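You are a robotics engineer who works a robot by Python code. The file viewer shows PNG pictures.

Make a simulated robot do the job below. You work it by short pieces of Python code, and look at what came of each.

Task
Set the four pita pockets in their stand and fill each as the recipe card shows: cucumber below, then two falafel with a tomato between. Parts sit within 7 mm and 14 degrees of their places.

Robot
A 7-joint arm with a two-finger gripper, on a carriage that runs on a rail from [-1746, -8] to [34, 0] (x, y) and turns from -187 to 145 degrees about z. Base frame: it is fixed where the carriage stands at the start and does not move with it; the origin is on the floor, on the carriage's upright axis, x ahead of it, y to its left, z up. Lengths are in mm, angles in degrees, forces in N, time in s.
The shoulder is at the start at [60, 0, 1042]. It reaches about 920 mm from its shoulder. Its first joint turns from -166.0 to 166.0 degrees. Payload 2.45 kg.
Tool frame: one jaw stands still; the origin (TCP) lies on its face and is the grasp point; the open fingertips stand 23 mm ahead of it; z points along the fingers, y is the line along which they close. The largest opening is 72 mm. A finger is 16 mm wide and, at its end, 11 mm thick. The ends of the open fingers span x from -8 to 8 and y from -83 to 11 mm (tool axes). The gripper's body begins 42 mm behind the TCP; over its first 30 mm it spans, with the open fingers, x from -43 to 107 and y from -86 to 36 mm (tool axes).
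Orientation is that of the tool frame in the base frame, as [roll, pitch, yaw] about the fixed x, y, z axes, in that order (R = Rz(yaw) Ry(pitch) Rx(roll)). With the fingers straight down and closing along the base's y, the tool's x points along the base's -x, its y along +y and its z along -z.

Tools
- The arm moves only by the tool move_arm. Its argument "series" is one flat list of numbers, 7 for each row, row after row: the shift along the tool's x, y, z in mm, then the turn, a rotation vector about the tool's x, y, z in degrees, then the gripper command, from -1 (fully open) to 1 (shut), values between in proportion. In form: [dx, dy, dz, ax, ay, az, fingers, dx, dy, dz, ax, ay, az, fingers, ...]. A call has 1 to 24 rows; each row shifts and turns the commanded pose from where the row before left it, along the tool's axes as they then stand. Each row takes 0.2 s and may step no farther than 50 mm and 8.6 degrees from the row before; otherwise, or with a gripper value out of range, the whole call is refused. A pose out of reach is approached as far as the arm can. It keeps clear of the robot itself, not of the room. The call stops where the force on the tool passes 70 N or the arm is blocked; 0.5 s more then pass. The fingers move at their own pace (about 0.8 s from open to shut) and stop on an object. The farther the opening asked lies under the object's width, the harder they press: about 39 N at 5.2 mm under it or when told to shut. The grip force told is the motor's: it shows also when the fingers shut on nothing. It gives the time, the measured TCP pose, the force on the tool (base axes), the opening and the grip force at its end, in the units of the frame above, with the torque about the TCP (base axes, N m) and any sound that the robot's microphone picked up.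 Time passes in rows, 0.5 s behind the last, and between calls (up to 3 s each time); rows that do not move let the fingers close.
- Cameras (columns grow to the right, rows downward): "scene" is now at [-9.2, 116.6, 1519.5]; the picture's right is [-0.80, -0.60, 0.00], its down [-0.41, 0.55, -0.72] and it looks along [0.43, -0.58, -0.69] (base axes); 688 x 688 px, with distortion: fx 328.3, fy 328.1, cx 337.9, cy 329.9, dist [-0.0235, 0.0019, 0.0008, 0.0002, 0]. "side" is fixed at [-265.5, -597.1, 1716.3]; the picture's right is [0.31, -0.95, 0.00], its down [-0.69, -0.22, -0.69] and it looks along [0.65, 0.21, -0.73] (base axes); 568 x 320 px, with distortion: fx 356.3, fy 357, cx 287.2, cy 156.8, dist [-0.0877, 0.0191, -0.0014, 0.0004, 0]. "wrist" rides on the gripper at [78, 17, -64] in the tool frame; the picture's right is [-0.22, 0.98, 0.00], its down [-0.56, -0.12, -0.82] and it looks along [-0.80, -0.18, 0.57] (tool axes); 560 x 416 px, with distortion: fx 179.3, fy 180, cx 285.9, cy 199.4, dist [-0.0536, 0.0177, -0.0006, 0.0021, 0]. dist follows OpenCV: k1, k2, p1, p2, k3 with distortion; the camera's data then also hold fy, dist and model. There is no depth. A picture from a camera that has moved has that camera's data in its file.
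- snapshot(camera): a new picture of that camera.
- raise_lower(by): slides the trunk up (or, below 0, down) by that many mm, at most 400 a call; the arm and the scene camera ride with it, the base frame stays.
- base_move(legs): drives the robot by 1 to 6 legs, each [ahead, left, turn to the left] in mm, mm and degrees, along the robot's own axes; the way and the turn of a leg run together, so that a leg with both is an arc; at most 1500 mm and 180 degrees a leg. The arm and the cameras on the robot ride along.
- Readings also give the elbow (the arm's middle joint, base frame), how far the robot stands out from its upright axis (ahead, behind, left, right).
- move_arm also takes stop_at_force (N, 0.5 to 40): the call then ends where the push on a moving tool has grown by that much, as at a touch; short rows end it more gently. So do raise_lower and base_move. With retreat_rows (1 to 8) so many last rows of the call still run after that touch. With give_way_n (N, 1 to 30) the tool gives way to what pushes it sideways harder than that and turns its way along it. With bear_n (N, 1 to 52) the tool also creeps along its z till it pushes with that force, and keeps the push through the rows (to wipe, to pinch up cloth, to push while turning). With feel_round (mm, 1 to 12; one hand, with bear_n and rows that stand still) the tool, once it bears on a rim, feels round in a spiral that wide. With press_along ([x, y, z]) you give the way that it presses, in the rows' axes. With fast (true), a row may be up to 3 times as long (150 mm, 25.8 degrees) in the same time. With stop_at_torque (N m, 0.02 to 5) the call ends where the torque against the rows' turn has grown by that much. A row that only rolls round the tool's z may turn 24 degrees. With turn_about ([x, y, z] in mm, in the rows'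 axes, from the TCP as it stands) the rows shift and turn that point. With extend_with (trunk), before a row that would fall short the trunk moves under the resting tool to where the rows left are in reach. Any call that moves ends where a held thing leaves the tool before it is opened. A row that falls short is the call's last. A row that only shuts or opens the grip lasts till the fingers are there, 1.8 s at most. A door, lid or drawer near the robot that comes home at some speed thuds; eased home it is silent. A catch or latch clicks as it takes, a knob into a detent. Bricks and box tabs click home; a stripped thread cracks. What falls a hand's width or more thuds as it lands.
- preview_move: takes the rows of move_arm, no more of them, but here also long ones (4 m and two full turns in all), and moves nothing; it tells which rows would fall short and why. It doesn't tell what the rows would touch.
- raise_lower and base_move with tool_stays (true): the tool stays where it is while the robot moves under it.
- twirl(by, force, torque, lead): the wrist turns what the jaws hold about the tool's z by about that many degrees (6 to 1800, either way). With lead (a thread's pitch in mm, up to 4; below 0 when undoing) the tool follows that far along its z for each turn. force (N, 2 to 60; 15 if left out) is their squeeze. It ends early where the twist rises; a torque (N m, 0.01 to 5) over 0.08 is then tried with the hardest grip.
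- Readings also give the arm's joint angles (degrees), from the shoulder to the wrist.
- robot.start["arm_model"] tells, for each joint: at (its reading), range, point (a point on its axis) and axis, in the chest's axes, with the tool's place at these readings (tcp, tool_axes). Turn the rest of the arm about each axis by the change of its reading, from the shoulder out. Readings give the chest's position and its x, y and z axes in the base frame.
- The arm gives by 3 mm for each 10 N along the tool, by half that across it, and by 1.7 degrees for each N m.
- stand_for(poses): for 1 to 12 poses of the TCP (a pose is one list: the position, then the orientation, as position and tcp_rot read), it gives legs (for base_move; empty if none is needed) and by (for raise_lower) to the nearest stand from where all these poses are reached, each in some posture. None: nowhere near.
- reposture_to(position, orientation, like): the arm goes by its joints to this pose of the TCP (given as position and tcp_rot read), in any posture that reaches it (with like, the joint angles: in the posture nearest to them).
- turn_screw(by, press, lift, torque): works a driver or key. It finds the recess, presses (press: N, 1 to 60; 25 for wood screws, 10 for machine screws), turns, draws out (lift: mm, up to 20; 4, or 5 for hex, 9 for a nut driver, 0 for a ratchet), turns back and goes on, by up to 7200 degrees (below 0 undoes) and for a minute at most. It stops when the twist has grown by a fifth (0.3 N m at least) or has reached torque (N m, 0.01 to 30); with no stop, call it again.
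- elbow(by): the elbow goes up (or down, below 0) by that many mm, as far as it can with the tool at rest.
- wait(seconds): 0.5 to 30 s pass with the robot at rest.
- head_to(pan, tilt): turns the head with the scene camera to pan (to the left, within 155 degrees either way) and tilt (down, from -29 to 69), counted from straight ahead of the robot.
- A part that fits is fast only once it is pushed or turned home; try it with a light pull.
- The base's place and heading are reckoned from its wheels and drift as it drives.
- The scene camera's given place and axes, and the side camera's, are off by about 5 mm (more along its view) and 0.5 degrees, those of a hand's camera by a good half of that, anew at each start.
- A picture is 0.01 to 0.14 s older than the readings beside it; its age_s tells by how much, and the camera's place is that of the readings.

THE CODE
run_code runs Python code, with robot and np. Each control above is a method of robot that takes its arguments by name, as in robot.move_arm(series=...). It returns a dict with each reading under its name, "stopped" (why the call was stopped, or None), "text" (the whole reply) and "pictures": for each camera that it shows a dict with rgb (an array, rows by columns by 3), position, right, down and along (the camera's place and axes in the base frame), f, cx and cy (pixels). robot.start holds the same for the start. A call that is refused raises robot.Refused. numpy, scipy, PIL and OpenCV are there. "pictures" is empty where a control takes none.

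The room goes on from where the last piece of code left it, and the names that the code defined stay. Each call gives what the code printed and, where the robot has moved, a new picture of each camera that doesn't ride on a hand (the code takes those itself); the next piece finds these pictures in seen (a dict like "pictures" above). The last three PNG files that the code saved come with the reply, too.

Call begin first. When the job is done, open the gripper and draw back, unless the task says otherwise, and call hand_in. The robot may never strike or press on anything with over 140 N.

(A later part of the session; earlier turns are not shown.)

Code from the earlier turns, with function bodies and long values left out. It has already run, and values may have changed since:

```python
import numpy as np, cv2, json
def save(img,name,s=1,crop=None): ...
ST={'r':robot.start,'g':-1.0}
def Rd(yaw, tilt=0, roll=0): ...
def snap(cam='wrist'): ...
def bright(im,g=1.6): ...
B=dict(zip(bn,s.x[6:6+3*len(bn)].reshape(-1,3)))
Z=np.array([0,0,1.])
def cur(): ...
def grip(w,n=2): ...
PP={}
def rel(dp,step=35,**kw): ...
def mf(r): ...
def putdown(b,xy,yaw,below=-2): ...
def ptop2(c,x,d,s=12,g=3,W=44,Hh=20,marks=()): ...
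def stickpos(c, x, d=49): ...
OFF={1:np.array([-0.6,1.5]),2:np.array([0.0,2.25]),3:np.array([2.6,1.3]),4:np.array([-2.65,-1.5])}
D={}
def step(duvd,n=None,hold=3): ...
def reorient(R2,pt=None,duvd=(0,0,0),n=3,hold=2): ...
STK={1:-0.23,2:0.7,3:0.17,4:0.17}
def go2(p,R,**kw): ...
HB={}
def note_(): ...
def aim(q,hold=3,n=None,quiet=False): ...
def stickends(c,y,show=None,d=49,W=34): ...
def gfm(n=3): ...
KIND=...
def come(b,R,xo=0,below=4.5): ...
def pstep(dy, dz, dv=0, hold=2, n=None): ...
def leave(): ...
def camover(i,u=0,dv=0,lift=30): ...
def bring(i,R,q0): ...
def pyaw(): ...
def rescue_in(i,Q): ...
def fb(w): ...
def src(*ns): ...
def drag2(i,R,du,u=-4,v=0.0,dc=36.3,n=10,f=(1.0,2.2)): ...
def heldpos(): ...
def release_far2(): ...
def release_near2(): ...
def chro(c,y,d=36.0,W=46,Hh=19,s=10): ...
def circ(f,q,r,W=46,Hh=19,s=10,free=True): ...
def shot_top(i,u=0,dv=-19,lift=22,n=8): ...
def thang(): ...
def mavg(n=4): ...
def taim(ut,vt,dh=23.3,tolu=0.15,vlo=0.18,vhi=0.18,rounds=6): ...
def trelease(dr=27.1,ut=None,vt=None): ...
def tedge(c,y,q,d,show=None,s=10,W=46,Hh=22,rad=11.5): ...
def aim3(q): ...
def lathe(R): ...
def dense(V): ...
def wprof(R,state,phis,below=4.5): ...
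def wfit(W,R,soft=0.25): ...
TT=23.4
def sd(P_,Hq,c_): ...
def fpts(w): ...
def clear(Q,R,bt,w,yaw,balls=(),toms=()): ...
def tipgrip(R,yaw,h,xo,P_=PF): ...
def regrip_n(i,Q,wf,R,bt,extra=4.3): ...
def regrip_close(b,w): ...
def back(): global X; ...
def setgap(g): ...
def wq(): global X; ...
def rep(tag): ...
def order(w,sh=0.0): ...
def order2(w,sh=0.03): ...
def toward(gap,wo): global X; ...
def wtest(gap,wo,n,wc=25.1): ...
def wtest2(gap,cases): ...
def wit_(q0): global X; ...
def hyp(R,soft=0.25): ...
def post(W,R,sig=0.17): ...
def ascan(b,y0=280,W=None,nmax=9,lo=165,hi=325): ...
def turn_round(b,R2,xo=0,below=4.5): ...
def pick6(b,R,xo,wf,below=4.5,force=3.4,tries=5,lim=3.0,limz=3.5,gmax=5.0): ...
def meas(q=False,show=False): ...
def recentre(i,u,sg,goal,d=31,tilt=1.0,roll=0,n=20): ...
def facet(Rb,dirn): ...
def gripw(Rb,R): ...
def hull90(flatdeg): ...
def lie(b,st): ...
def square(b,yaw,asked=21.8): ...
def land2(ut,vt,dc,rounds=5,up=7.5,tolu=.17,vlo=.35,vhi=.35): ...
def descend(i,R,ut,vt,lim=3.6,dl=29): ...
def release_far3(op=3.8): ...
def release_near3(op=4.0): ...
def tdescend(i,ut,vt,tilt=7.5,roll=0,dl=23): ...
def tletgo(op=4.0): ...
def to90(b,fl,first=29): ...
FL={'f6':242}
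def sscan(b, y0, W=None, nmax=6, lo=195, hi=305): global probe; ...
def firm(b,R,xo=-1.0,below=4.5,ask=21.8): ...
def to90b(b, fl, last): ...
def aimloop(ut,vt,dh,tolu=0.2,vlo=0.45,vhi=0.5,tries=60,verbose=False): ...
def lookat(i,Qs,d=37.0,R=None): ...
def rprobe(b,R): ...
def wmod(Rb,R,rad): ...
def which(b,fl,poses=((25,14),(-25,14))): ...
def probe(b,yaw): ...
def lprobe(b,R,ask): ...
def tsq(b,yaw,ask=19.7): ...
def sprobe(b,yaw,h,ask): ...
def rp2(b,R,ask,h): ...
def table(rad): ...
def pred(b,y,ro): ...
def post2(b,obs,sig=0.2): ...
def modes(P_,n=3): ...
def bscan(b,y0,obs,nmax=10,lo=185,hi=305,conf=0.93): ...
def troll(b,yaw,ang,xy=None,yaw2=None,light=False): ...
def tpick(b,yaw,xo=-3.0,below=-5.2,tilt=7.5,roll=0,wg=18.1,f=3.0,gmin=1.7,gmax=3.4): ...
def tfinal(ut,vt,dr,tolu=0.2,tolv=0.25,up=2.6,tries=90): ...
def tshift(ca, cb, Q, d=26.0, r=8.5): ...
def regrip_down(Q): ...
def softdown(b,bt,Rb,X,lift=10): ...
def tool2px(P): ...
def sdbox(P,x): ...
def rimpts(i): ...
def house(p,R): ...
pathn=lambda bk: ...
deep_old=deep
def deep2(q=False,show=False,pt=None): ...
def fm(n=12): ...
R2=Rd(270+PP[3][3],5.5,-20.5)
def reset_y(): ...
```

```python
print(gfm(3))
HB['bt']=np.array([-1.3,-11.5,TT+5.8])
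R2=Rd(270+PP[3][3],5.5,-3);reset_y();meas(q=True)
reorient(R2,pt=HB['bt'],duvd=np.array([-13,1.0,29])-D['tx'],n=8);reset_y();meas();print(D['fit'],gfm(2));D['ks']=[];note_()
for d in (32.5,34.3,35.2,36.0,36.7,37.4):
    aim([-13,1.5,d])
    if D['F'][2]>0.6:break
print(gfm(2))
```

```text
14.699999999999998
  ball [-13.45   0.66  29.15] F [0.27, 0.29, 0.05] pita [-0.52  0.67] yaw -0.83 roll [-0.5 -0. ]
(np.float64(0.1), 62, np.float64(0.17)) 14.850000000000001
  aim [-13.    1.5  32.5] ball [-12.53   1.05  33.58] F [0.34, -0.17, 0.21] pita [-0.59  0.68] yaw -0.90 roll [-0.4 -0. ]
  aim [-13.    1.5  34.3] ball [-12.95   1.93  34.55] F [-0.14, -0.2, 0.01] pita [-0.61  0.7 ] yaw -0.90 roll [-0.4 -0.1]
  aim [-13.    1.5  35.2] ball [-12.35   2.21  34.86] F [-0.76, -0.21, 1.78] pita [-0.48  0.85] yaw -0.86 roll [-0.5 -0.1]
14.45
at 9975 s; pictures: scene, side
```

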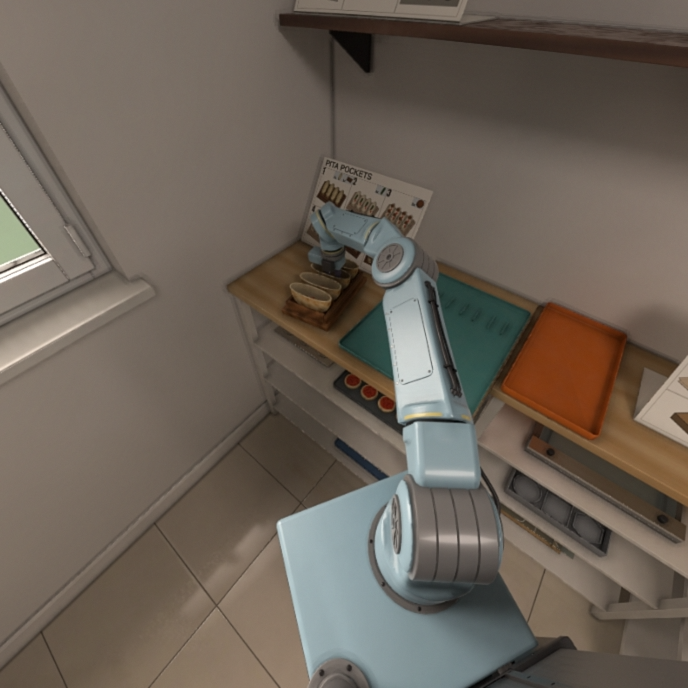

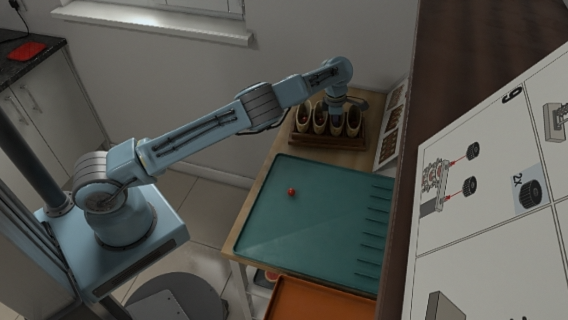

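```python
grip(29,4)
HB['bt']=np.array([-1.3,-14.3,TT-1.0]);meas();D['ks']=[];note_()
for d in (29.5,32,34.5,36.2):
    aim([-12.7,2.0,d])
    if D['F'][2]>0.8:break
```

```text
t 9975.9 pos [628.4, -475.1, 938.8] F [-0.3, 0.8, -0.5] w 28.7 gf 0.1 J [22, 73, 48, 47, -80, 88, -142] 
  ball [-11.69   3.05  29.24] F [-0.12, 0.03, 0.31] pita [2.23 0.74] yaw -1.08 roll [-0.4 -0.1]
  aim [-12.7   2.   29.5] ball [-12.97   2.31  29.22] F [0.0, 0.0, -0.17] pita [2.22 0.8 ] yaw -1.12 roll [-0.3 -0.1]
  aim [-12.7   2.   32. ] ball [-13.93   1.    31.95] F [-0.06, -0.06, 0.11] pita [2.24 0.78] yaw -1.04 roll [-0.3 -0. ]
  aim [-12.7   2.   34.5] ball [-13.57   2.3   34.12] F [0.17, -0.07, -0.2] pita [2.11 0.8 ] yaw -1.17 roll [-0.2 -0.1]
  aim [-12.7   2.   36.2] ball [-13.53   2.33  35.17] F [0.08, -0.29, 0.28] pita [2.22 0.77] yaw -1.05 roll [-0.2 -0. ]
at 9980 s; pictures: scene, side
```

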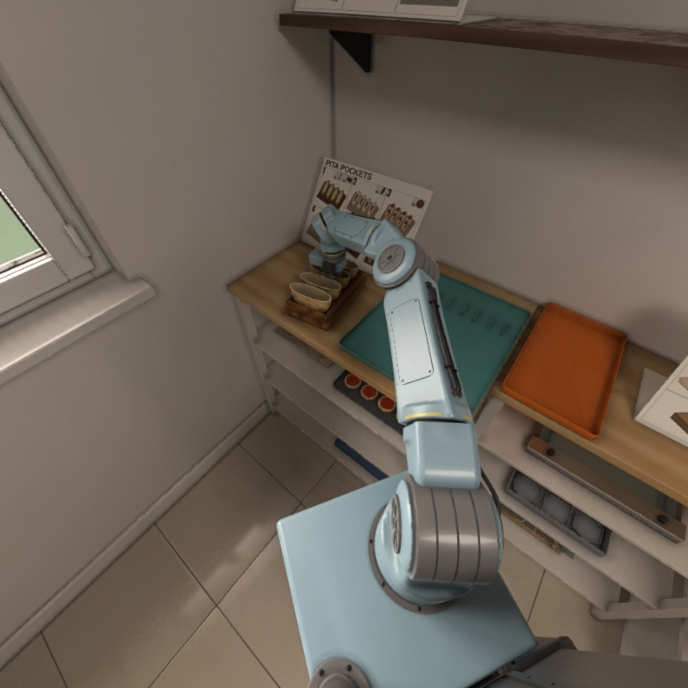

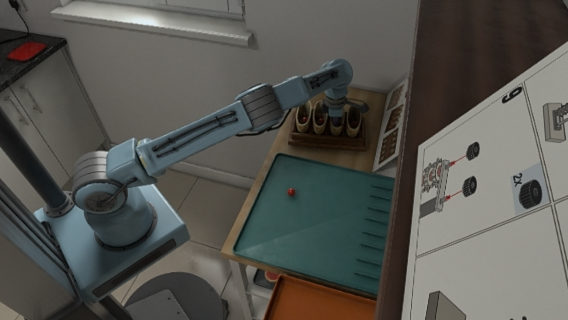

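```python
aim([-12.0,2.2,37.0])
grip(22,5);gf=gfm(3);print(gf,ST['r']['width']);meas()
assert gf>10
pstep(0,-4);print(gfm(2));meas();pstep(0,-20,hold=1);meas();pstep(0,-22,hold=1);meas();leave();print(gfm(2),OFF[3],PP[3])
deep=deep_old
putdown('f2',(405,-495),262,below=1.5)
```

```text
aim [-12.    2.2  37. ] ball [-12.61   2.8   36.2 ] F [-0.26, 0.21, 0.47] pita [2.16 0.8 ] yaw -1.15 roll [-0.2 -0.1]
t 9982.6 pos [626.7, -475.8, 930.3] F [0.0, -0.6, -0.5] w 25.2 gf 24.7 J [23, 73, 48, 48, -80, 87, -142] 
24.5 25.2
  ball [-12.59   2.81  36.25] F [0.26, -0.03, -0.06] pita [2.13 0.79] yaw -1.18 roll [-0.3 -0.1]
24.549999999999997
  ball [-11.99   2.47  33.02] F [-0.27, -0.33, 0.03] pita [2.19 0.65] yaw -0.82 roll [-0.3 -0.1]
  ball [-11.1    1.49  12.66] F [0, 0, 0] pita [2.25 0.59] yaw -0.70 roll [-0.4 -0.1]
  ball [ -9.84   3.03 -10.36] F [0, 0, 0] pita [2.28 0.55] yaw -0.70 roll [-0.3  0. ]
24.4 [2.28 0.55] [ 654.6  -475.49  944.6    10.1     0.      0.  ]
   err [-0.55  1.94  0.35] [ 0.01  0.06 -0.12]
t 9996.2 pos [393.1, -490.9, 898.8] F [-0.8, 0.9, 0.6] w 25.2 gf 24.1 J [57, 64, 54, 94, -79, 65, -110] STOP stopped in row 11: the force on the tool changed by as much as was asked; the commanded pose now lies on the row's line, as far along as the tool got
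   err [0.58 2.34 4.8 ] [-0.08  0.11 -0.2 ]
t 9997.6 pos [393.0, -492.9, 897.9] F [0.9, 0.3, -0.5] w 33.5 gf 0.0 J [57, 64, 54, 94, -79, 65, -111] 
f2 [ 405.56 -497.89  875.4 ] 13.532044561772553 72
at 10000 s; pictures: scene, side
```

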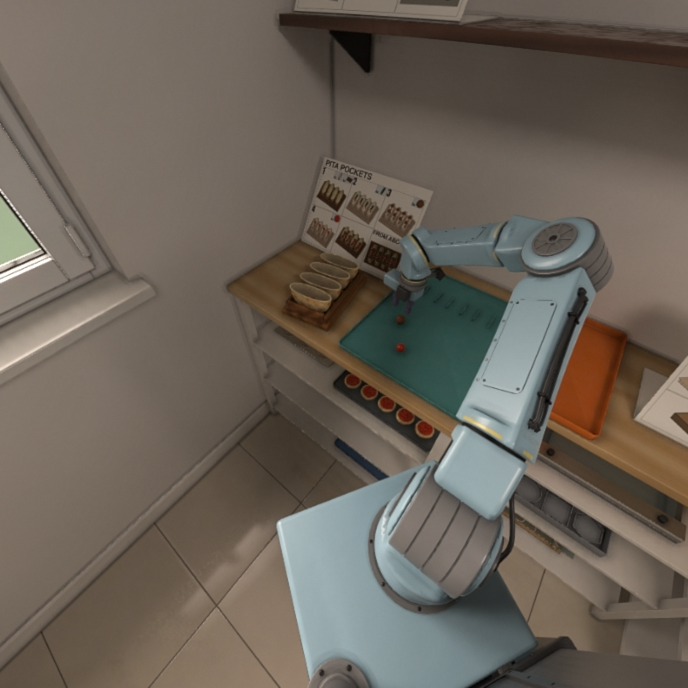

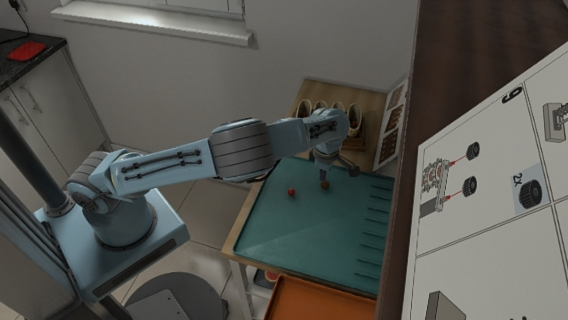

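```python
rel(40*Z,q=True);R=Rd(270+PP[3][3],7.5,0)
go2([480,-450,1030],R)
c=shot_top(3,n=6);f=chro(c,c['y'],d=42.8)[0]
print(circ(f,[31.9,0],13.2)[0],stickends(c,c['y'])[0],stickpos(c,c['y']))
save(ptop2(c,c['y'],42.8,s=8,marks=[(31.9,0,13.2)]),'top.png')
```

```text
fit 0.14 58 [   3.   -19.9 -117.1]
[32.16  0.46 13.64] [-24.4  19.   -2.7] [-2.5 -0.3 43.  14.2]
at 10005 s; pictures: scene, side, top.png
```

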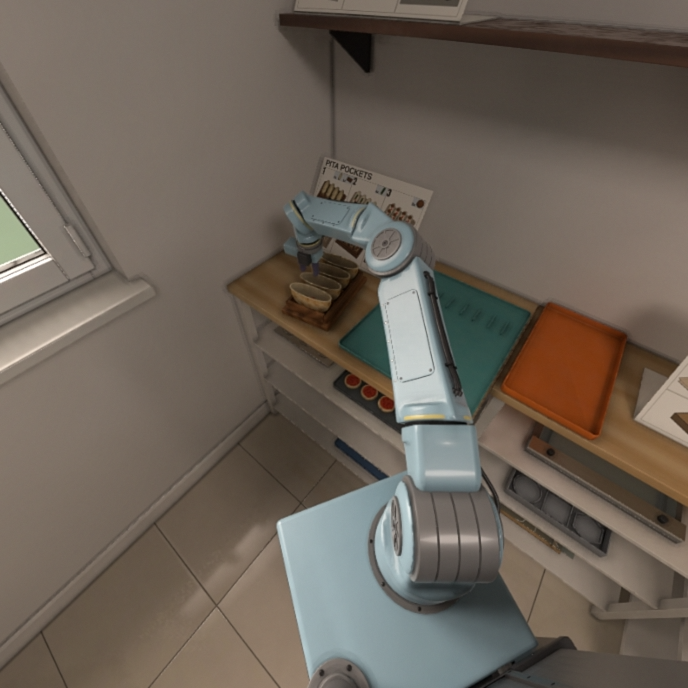

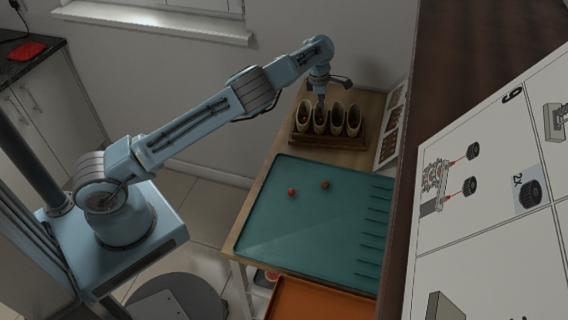

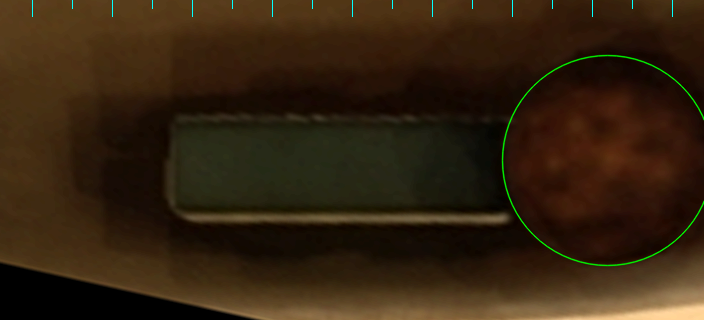

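```python
rel([-20,10,20],q=True)
go2([520,-450,1020],Rd(280,0,15))
rescue_in(3,[32.5,0,42.8])
aim([32.9,0.1,43.5])
```

```text
aim [29.88  0.01 36.31] ball [31.48 -1.16 37.16] F [-0.2, -0.01, 0.23] pita [2.15 0.54] yaw -0.84 roll [-0.1 -0. ]
  aim [31.    0.01 39.09] ball [31.55 -1.19 39.4 ] F [-0.29, 0.16, 0.04] pita [1.94 0.62] yaw -0.93 roll [-0.1 -0.1]
  aim [31.75  0.   40.95] ball [32.34 -0.71 41.53] F [0.25, -0.03, -0.21] pita [1.98 0.54] yaw -0.89 roll [-0.2 -0.1]
  aim [32.13  0.   41.87] ball [32.23 -0.65 42.6 ] F [-0.52, 0.37, 0.4] pita [2.07 0.54] yaw -0.88 roll [-0.2 -0.1]
  aim [32.5  0.  42.8] ball [32.08 -0.52 43.57] F [0.03, -0.12, 0.03] pita [2.09 0.56] yaw -1.06 roll [-0.1 -0.1]
  aim [32.9  0.1 43.5] ball [31.86 -0.83 43.62] F [0.0, 0.4, -0.16] pita [2.68 0.61] yaw -2.06 roll [-0.1 -0.2]
at 10021 s; pictures: scene, side
```

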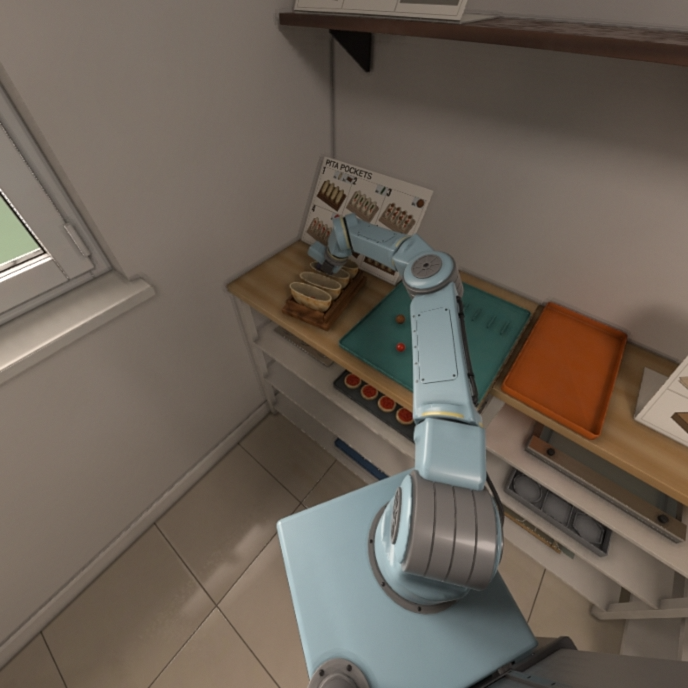

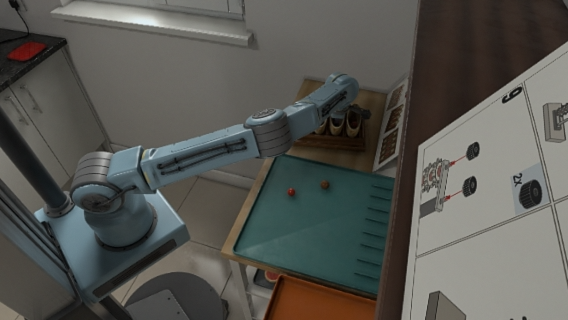

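```python
grip(21,4);gf=gfm(3);print(gf);meas()
pstep(0,-4);print(gfm(3),ST['r']['width']);meas()
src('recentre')
```

```text
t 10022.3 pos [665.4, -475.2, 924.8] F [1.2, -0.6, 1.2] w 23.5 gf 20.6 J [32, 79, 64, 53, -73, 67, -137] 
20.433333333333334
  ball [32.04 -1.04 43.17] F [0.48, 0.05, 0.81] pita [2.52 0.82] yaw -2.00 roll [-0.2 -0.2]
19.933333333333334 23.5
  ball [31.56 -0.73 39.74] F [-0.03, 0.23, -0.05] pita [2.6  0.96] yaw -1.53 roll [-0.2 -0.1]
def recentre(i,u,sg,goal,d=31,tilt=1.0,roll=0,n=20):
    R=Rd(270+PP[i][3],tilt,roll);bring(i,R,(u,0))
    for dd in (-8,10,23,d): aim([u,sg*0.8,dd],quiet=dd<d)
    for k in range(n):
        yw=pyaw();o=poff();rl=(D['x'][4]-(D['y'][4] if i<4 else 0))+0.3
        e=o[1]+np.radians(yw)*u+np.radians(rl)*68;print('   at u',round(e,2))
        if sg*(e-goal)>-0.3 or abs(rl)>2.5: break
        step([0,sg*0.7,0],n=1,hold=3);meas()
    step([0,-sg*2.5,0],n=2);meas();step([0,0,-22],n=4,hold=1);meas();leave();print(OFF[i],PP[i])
at 10025 s; pictures: scene, side
```

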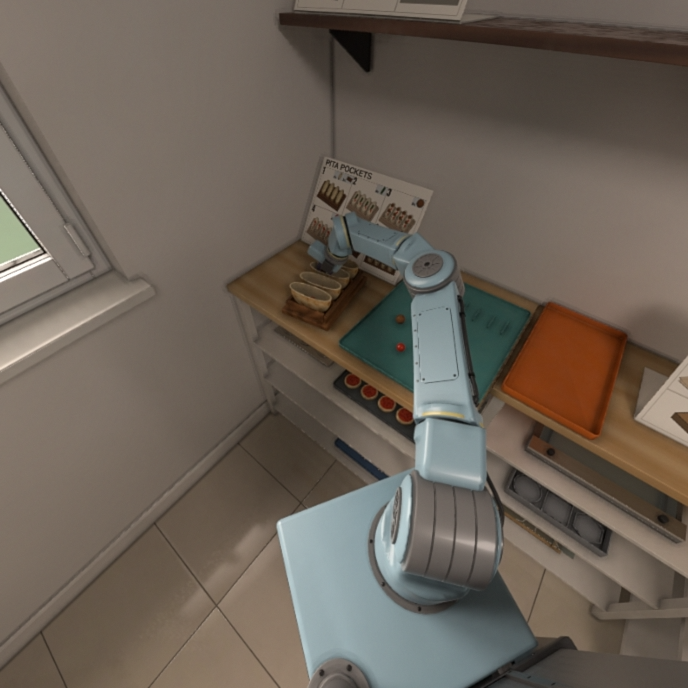

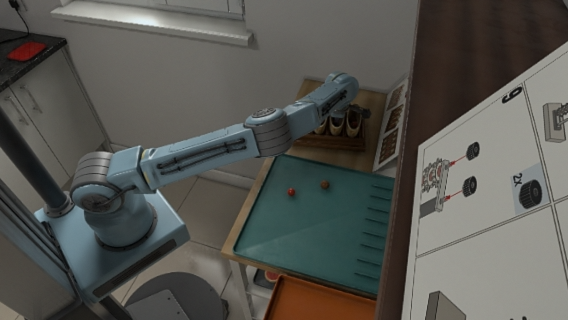

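```python
pstep(0,-20,hold=1);meas();pstep(0,-22,hold=1);meas();leave();print(gfm(2),OFF[3],PP[3])
putdown('f1',(320,-510),262,below=-4)
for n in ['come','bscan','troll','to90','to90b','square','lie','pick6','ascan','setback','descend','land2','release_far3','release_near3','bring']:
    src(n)
```

```text
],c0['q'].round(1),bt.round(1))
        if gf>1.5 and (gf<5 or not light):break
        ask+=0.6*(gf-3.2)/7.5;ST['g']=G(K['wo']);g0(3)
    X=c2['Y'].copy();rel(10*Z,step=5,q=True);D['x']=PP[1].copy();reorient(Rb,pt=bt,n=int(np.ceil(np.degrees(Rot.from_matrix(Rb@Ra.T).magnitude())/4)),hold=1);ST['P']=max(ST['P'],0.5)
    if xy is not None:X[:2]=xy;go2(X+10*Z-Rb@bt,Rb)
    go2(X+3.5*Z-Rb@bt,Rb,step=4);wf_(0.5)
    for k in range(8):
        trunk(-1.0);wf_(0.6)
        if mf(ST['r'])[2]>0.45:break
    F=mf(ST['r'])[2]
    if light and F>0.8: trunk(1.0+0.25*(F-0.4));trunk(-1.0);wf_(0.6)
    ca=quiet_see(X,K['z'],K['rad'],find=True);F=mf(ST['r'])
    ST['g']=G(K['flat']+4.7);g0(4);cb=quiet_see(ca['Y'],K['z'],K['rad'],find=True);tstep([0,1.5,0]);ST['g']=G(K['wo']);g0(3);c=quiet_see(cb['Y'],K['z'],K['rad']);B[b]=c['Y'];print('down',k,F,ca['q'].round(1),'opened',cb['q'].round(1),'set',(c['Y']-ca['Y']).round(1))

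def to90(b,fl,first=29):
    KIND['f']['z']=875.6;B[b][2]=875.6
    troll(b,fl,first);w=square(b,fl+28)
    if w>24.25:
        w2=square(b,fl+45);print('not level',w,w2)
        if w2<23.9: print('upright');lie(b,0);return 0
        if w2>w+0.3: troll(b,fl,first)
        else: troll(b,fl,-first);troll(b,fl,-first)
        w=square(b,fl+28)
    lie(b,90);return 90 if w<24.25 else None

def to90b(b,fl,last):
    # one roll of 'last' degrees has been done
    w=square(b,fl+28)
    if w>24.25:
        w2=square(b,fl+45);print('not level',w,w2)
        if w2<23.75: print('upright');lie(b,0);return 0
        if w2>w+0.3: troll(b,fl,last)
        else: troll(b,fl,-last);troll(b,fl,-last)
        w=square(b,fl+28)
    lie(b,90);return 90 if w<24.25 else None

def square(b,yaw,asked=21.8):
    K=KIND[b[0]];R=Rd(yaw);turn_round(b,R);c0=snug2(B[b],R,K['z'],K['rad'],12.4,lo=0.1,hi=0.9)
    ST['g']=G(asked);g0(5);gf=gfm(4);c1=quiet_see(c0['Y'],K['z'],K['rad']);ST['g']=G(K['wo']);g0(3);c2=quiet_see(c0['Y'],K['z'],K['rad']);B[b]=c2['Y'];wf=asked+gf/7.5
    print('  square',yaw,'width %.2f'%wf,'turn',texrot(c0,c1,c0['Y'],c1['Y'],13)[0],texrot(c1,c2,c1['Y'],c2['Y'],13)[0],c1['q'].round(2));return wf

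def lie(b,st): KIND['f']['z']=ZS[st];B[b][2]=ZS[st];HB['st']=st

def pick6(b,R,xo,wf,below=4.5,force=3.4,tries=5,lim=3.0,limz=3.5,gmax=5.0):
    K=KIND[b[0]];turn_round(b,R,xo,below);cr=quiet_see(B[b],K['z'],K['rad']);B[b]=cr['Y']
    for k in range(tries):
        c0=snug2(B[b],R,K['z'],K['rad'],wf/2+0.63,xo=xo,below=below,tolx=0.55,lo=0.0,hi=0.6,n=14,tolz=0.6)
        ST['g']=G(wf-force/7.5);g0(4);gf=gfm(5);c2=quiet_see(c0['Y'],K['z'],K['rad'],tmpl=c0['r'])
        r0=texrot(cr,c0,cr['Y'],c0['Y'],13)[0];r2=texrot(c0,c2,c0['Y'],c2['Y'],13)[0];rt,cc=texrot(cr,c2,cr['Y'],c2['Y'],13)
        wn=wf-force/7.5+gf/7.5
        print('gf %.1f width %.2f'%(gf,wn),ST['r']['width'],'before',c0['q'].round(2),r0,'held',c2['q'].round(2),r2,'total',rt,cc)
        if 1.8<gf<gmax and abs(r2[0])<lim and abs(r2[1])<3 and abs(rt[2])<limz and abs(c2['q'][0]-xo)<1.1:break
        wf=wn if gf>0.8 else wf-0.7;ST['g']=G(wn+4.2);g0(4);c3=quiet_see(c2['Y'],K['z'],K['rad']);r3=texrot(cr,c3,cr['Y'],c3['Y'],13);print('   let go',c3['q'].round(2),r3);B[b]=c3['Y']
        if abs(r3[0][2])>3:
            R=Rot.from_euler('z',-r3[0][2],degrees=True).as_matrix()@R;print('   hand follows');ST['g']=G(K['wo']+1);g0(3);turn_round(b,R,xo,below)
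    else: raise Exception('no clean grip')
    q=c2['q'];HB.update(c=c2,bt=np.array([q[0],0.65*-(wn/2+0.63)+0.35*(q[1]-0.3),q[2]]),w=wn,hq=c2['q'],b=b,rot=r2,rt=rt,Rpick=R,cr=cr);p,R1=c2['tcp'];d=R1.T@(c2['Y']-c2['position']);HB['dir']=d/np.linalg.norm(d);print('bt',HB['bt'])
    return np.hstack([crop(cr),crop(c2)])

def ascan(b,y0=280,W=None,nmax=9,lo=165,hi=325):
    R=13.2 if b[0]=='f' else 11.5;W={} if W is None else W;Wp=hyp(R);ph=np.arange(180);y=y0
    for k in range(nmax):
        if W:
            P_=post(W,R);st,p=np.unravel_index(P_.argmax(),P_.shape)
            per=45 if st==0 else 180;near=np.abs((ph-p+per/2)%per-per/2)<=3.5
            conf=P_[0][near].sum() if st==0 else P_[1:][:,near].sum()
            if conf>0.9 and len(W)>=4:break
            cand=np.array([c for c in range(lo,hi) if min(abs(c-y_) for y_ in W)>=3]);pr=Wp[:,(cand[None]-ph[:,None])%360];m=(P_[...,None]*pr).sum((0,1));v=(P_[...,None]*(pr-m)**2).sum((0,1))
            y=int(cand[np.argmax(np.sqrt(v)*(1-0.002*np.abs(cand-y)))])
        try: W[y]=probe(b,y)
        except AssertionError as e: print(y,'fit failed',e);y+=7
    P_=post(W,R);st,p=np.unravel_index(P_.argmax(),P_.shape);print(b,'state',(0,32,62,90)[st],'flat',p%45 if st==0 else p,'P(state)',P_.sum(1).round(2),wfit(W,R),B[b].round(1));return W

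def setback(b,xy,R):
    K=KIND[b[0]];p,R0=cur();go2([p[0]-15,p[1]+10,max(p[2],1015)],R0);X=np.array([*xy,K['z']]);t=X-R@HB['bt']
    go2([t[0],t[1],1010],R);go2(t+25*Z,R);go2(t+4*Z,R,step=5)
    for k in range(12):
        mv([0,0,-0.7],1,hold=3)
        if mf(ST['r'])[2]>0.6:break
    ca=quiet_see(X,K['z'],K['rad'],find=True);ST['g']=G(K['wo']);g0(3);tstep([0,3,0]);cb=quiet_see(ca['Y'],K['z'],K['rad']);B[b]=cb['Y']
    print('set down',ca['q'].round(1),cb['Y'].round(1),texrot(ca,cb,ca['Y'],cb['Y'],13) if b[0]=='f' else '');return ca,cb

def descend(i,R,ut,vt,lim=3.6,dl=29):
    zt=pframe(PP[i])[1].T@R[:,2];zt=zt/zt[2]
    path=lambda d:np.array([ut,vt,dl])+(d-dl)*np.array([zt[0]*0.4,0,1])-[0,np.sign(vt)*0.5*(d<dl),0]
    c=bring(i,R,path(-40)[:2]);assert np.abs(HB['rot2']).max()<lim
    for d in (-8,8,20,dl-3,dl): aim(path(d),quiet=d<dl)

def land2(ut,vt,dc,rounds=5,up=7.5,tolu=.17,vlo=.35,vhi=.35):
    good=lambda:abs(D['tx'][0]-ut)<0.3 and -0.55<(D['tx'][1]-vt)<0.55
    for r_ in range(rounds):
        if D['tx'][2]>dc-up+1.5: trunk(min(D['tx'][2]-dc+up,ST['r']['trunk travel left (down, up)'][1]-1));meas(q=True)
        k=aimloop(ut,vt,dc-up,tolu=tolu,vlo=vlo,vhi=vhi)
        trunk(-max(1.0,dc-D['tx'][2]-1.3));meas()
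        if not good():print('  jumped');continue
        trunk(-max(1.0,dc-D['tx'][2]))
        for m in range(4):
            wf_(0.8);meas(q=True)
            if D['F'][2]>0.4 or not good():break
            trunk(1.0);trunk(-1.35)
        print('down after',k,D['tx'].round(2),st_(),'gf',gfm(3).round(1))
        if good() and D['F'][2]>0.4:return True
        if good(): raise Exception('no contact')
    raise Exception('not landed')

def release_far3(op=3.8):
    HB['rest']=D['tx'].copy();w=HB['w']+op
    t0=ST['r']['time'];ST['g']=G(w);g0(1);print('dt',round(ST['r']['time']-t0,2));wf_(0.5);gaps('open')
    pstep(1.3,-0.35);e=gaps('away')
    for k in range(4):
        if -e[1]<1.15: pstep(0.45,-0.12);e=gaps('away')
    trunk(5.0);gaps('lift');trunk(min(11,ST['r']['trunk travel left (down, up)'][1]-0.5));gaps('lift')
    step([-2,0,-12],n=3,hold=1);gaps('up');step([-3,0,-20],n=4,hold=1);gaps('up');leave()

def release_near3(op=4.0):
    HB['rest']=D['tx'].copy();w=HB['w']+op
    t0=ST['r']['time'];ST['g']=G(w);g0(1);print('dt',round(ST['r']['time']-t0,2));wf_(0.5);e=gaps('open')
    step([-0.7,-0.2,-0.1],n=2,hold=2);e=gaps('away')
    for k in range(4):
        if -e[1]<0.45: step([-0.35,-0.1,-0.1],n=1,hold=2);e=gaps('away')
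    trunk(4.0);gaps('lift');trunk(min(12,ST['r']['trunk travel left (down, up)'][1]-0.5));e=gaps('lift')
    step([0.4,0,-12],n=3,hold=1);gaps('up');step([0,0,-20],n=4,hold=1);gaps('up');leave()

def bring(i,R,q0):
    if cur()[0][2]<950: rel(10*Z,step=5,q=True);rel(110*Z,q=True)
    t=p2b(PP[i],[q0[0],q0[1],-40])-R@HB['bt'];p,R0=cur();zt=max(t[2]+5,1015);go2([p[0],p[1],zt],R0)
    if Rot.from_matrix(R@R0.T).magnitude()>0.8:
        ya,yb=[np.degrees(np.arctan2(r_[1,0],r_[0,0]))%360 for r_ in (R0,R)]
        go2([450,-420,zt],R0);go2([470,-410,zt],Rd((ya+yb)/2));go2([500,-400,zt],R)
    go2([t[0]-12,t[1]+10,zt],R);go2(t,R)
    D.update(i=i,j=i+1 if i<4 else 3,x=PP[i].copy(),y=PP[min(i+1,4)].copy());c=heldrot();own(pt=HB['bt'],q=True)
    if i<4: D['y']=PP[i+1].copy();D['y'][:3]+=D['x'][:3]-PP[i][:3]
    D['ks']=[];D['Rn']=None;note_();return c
at 10039 s; pictures: scene, side
```

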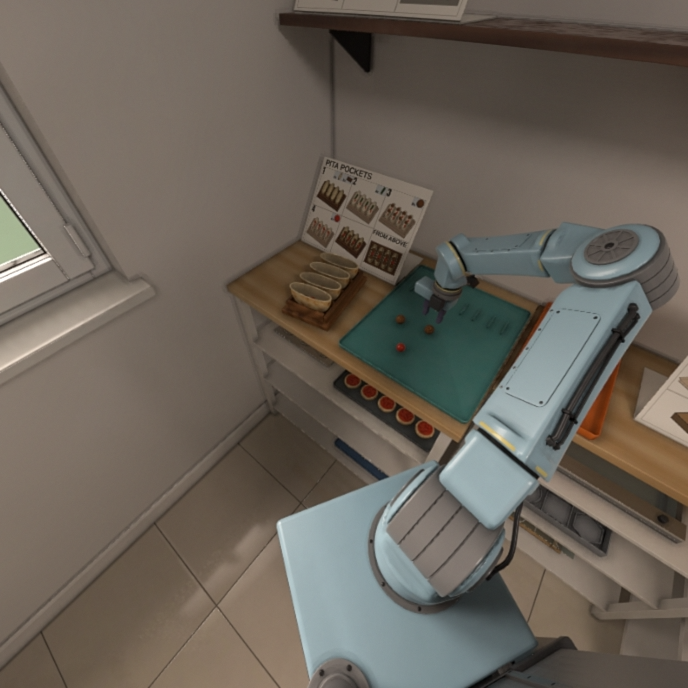

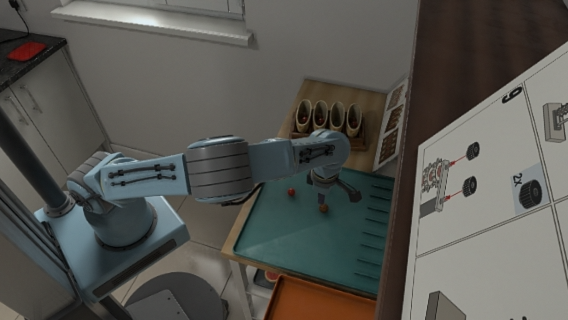

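```python
KIND['f']['z']=875.6;B['f1'][2]=875.6;B['f2'][2]=875.6
print(ST['r']['trunk travel left (down, up)'])
come('f1',Rd(262))
obs1=bscan('f1',262,[])
print(B['f1'])
```

```text
[-572.0, 18.0]
261 0  gf 13.9 by force 25.63 read 25.0 y before, held, after -13.4 -12.9 -13.5
279 0  gf 11.2 by force 25.33 read 25.7 y before, held, after -14.0 -12.9 -13.9
297 0  gf 10.4 by force 25.08 read 25.0 y before, held, after -13.2 -12.6 -12.9
235 0Traceback (most recent call last):
  File "code495", line 30, in bscan
    w=rp2(b,Rd(y,0,ro),a,h);obs.append((y,ro,w))
  File "code493", line 2, in rp2
    K=KIND[b[0]];turn_round(b,R,0,3.0);c0=snug2(B[b],R,K['z'],K['rad'],h,below=3.0,lo=-0.2,hi=0.5,n=5)
                                          ~~~~~^^^^^^^^^^^^^^^^^^^^^^^^^^^^^^^^^^^^^^^^^^^^^^^^^^^^^^^
  File "code159", line 7, in snug2
    c=quiet_see(X,z,rad);X=c['Y'];e=c['q']-bt;g=-c['q'][1]-h
  File "code161", line 33, in quiet_see
    assert n>22 and e<0.5 and (tmpl is not None or abs(r0-rad)<0.7),(n,e,r0);return c
           ^^^^^^^^^^^^^^^^^^^^^^^^^^^^^^^^^^^^^^^^^^^^^^^^^^^^^^^^
AssertionError: (np.int64(61), np.float64(0.5311985392696893), np.float64(13.584210649688146))
at 10067 s; pictures: scene, side
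```

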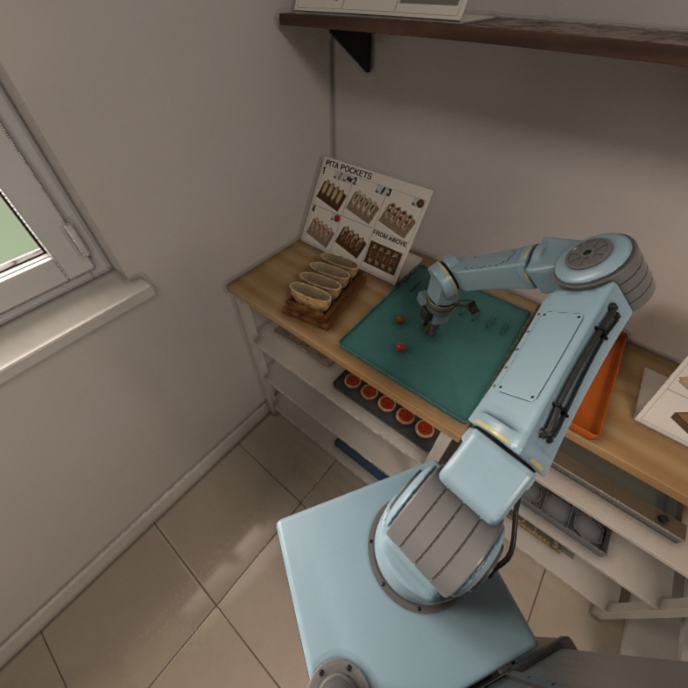

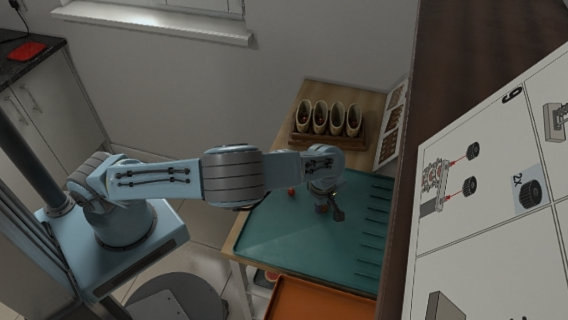

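```python
c=snap();save(cv2.resize(bright(c['rgb'],1.6),None,fx=2,fy=2,interpolation=cv2.INTER_CUBIC)[100:560,300:900],'a.png')
obs1=[(261,0,25.63),(279,0,25.33),(297,0,25.08)]
for k in range(3):
    try:
        bscan('f1',235,obs1,nmax=7);break
    except AssertionError as e: print('fit failed',e)
print(B['f1'],obs1)
```

```text
185 0  gf 2.3 by force 24.08 read 24.4 y before, held, after -12.8 -12.5 -12.7
209 0  gf 9.6 by force 24.86 read 24.5 y before, held, after -13.3 -12.5 -13.0
195 0  gf 5.4 by force 24.02 read 24.1 y before, held, after -13.7 -12.1 -12.4
205 0  gf 5.0 by force 24.18 read 24.6 y before, held, after -13.1 -12.4 -12.4
215 0  gf 10.7 by force 25.08 read 24.7 y before, held, after -13.1 -12.6 -13.2
201 0  gf 4.4 by force 23.88 read 23.8 y before, held, after -13.5 -12.1 -12.5
225 -13  gf 9.1 by force 25.54 read 25.4 y before, held, after -13.6 -13.2 -13.7
[(90, 172, 0.95), (90, 166, 0.02), (61.9, 19, 0.02)]
[ 322.99 -513.54  875.6 ] [(261, 0, 25.63), (279, 0, 25.33), (297, 0, 25.08), (185, 0, np.float64(24.187524506705383)), (209, 0, np.float64(24.62998290020256)), (195, 0, np.float64(24.00777777777778)), (205, 0, np.float64(24.33966562520386)), (215, 0, np.float64(24.841884863401408)), (201, 0, np.float64(23.79111111111111)), (225, -13, np.float64(25.42082987382008))]
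at 10118 s; pictures: scene, side, a.png
```

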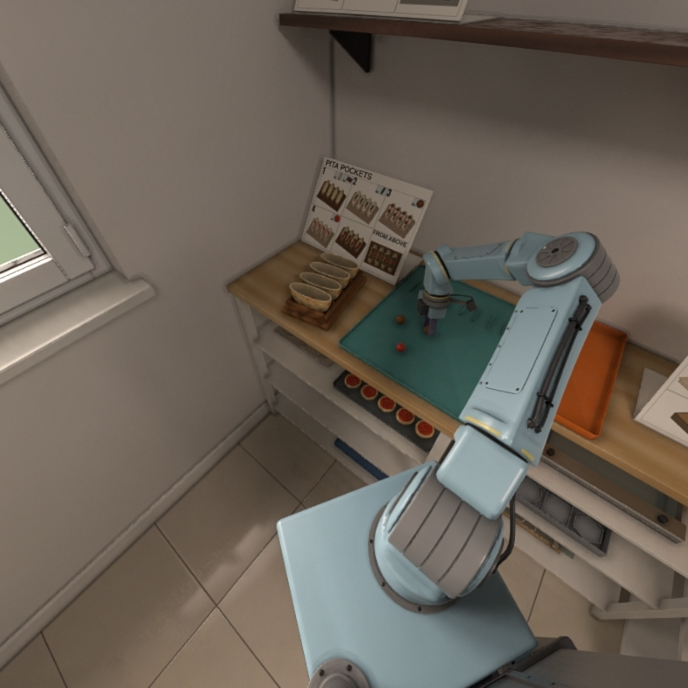

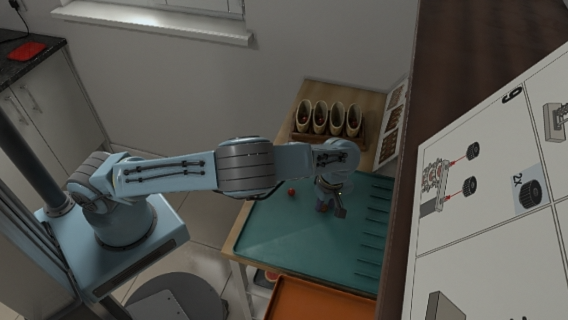

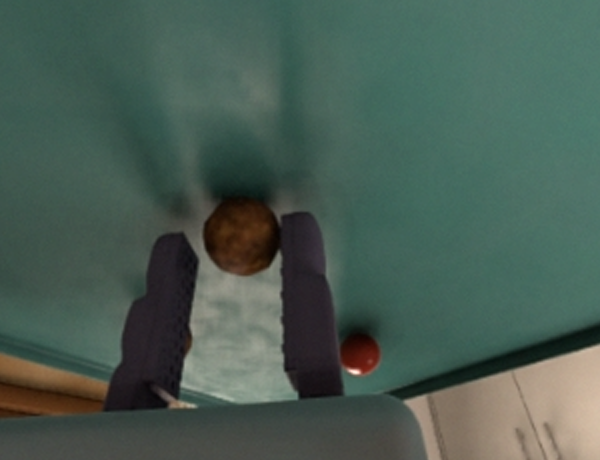

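```python
lie('f1',90)
ws=[square('f1',y_) for y_ in (200,172)];print(ws,B['f1'],ST['r']['joint angles'])
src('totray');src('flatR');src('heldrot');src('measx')
```

```text
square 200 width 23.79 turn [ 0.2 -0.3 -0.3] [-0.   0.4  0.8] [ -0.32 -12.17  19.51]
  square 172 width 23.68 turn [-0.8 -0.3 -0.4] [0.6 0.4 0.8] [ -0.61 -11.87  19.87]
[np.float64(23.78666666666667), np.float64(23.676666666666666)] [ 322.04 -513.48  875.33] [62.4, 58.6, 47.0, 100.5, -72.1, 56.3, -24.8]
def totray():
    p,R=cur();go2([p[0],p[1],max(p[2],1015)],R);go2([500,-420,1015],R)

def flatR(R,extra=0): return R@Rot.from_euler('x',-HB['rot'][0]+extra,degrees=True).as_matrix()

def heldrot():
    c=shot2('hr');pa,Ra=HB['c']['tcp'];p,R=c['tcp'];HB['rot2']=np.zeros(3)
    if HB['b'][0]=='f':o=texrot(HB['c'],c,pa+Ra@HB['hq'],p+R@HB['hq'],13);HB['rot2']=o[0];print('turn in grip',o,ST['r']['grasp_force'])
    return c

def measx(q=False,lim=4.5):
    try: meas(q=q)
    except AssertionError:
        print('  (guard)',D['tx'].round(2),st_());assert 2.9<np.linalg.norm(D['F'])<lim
at 10132 s; pictures: scene, side
```

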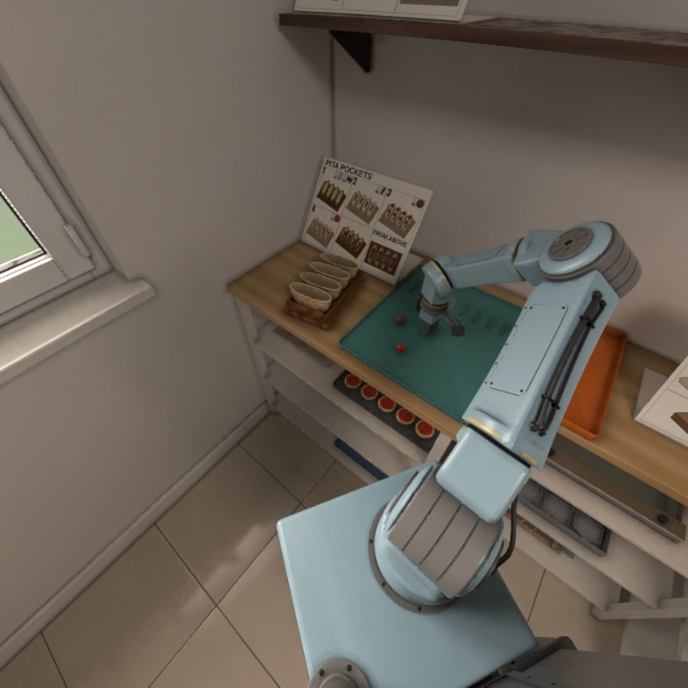

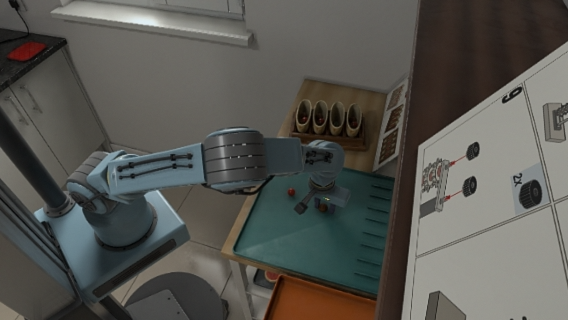

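```python
FL['f1']=172
firm('f1',Rd(172,4,0))
R=Rd(270+PP[3][3],7.5,4)
c,y,e=drag2(3,R,3.3,u=-3,dc=36.6,n=14,f=(0.8,1.6))
save(ptop2(c,y,49,marks=[(0,0)]),'a.png'); print(y, OFF[3], PP[3])
```

```text
firm 23.31 [ -1.21 -12.08  20.26]
turn in grip (array([-0.5, -0.2, -0.8]), 0.85) 11.8
  aim [-3.08  0.   33.  ] ball [-2.62 -1.   32.24] F [0.14, 0.28, 0.03] pita [2.67 1.  ] yaw -1.35 roll [-0.3 -0.1]
  ball [-2.56 -0.85 36.42] F [0.02, -0.13, 1.19] pita [2.59 1.07] yaw -1.36 roll [-0.3 -0.1]
  ball [-2.54 -0.78 36.46] F [-0.08, 0.07, 1.56] pita [2.52 1.05] yaw -1.37 roll [-0.3 -0.1]
  ball [-1.32 -1.09 36.5 ] F [-0.03, 0.12, 2.24] pita [2.65 1.05] yaw -1.32 roll [-0.4 -0. ]
  ball [ 0.16 -0.85 36.45] F [-0.46, -0.59, 1.77] pita [2.64 1.27] yaw -1.39 roll [-0.3 -0.1]
  ball [ 0.26 -0.49 36.48] F [-0.01, 0.29, 2.12] pita [2.66 1.16] yaw -1.36 roll [-0.3 -0.1]
turn in grip (array([-0.5, -0.4, -0.7]), 0.87) 10.6
   err [ 1.05 -2.33 -1.25] [-0.1   0.03 -0.1 ]
fit 0.1 54 [  -2.7  -18.5 -118.3]
stick [-23.7  22.9  -0.4] [-0.5 -0.2 46.2 14. ]
[ 654.11 -474.59  945.61    9.53   -0.04    0.01] [2.69 1.07] [ 654.9  -474.9   944.6     9.47    0.      0.  ]
at 10166 s; pictures: scene, side, a.png
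```

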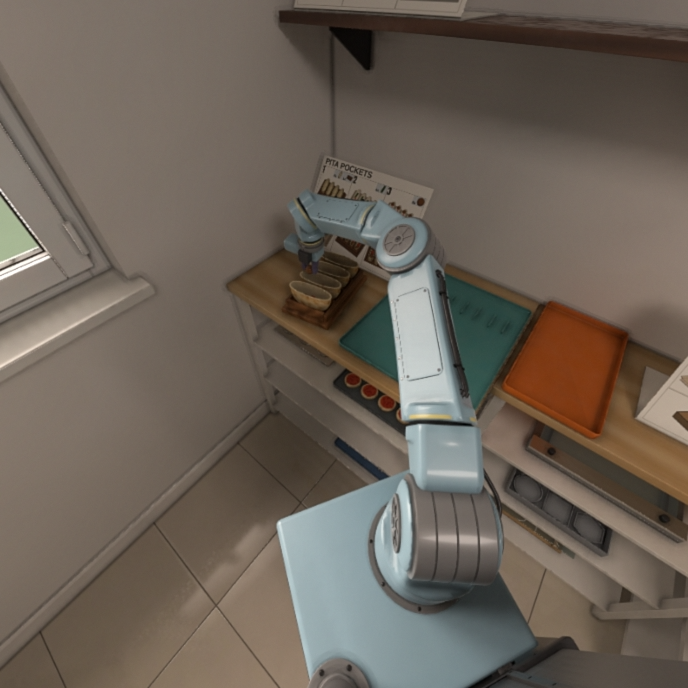

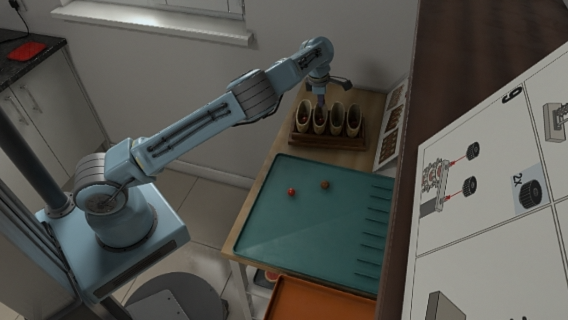

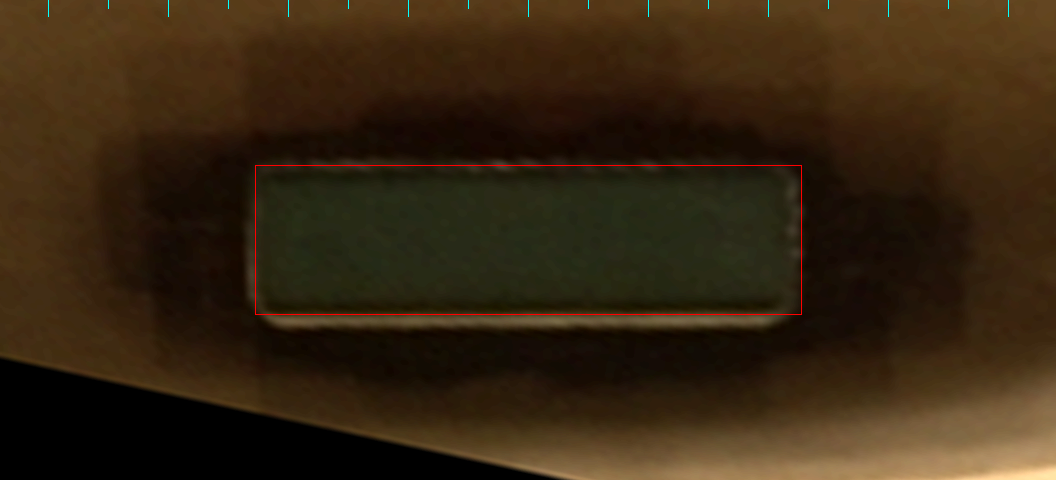

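```python
STK[3]=-0.45
R=Rd(270+10.3,2.0,0);bring(3,R,(-20,0))
for d in (-8,10,23,32): aim([-22,0.8,d],quiet=d<32)
print(clear(D['tx'],R,HB['bt'],HB['w'],D['x'][3]))
for k in range(16):
    if D['off'][0]<1.1:break
    nv=D['off'][1]+np.radians(pyaw())*(-45)
    step([-0.8,-0.25*(nv>0.8 and D['tx'][1]>-1.0),np.clip(32-D['tx'][2],-.4,.4)],n=2,hold=3);meas()
```

```text
turn in grip (array([-0.3, -0. , -0.9]), 0.86) 10.4
  aim [-22.    0.8  32. ] ball [-21.48   0.58  31.31] F [-0.22, -0.17, -0.16] pita [2.77 1.13] yaw -1.43 roll [-0.3 -0.1]
{'fixtip': 2.2, 'fixrim': 2.9, 'movtip': 8.3, 'movrim': 8.3}
  ball [-22.39   0.09  31.2 ] F [-0.01, 0.03, 0.2] pita [2.83 1.08] yaw -1.40 roll [-0.4  0. ]
  ball [-23.33  -0.45  32.39] F [0.01, -0.02, 0.0] pita [2.87 1.11] yaw -1.33 roll [-0.3  0. ]
  ball [-24.37  -0.33  31.95] F [0.0, -0.29, 0.07] pita [2.84 1.13] yaw -1.30 roll [-0.3  0. ]
  ball [-25.22  -0.78  32.04] F [-0.6, -0.1, 0.21] pita [2.9 1.1] yaw -1.35 roll [-0.4  0. ]
  ball [-26.09  -1.28  32.06] F [0.15, 0.07, -0.14] pita [2.9  1.15] yaw -1.19 roll [-0.3  0.1]
  ball [-26.12  -1.17  32.12] F [0.32, 0.03, -0.2] pita [2.94 1.09] yaw -1.10 roll [-0.3  0.1]
  ball [-27.03  -0.9   30.82] F [0.11, 0.2, 0.41] pita [1.55 0.61] yaw -1.51 roll [-0.3 -0. ]
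  ball [-26.61  -0.48  32.03] F [0.52, -0.25, 0.29] pita [1.2  0.36] yaw -1.13 roll [ 0.  -0.2]
  ball [-26.27  -0.8   32.18] F [-0.06, 0.17, 0.2] pita [-0.38  0.34] yaw -0.55 roll [ 0.1 -0.8]
at 10185 s; pictures: scene, side
```

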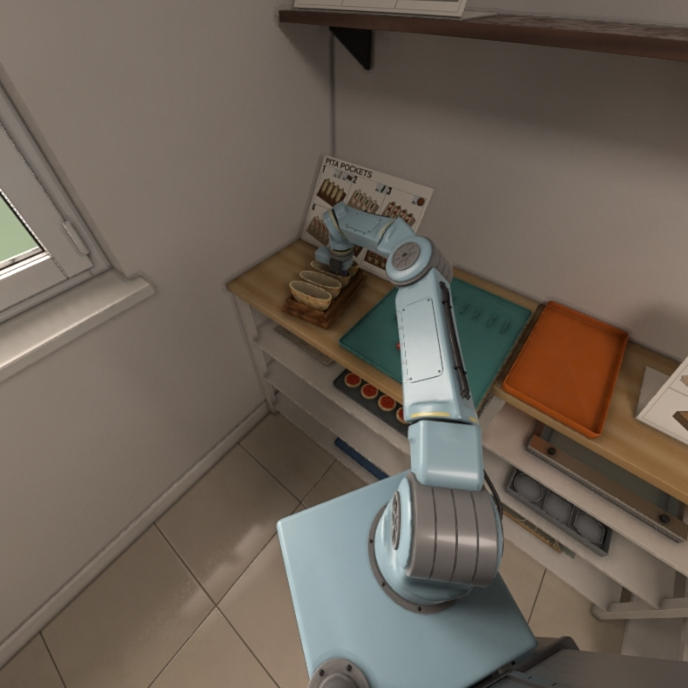

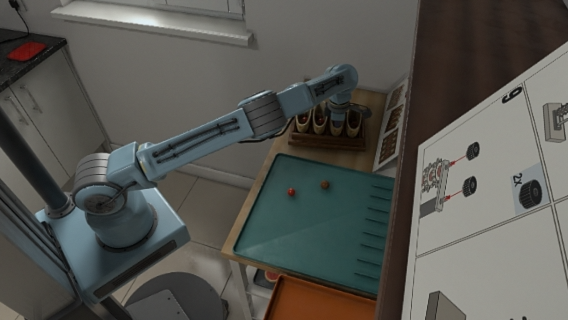

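```python
step([3,0.5,0],n=3);meas();step([2,0,-22],n=4,hold=1);meas();leave();print(OFF[3],PP[3])
go2(cur()[0]+[-10,10,5],cur()[1]);go2(cur()[0],Rd(270+PP[3][3],7.5,0))
c,y=camover(3,u=-3,dv=-18,lift=26);print('stick',stickends(c,y)[0],stickpos(c,y),y)
```

```text
ball [-24.44  -1.43  32.97] F [-0.01, -0.19, -0.03] pita [0.65 0.77] yaw -0.34 roll [-0.4  0. ]
  ball [-22.57  -0.25  10.8 ] F [0, 0, 0] pita [0.56 0.84] yaw -0.28 roll [-0.4  0. ]
[0.56 0.84] [ 652.86 -475.52  944.6    10.52    0.      0.  ]
fit 0.13 58 [  -3.5  -18.8 -120.7]
stick [-23.3  23.1  -0.1] [-0.1 -0.2 46.2 14. ] [ 652.38 -474.75  945.04   10.64    0.04   -0.01]
at 10193 s; pictures: scene, side
```

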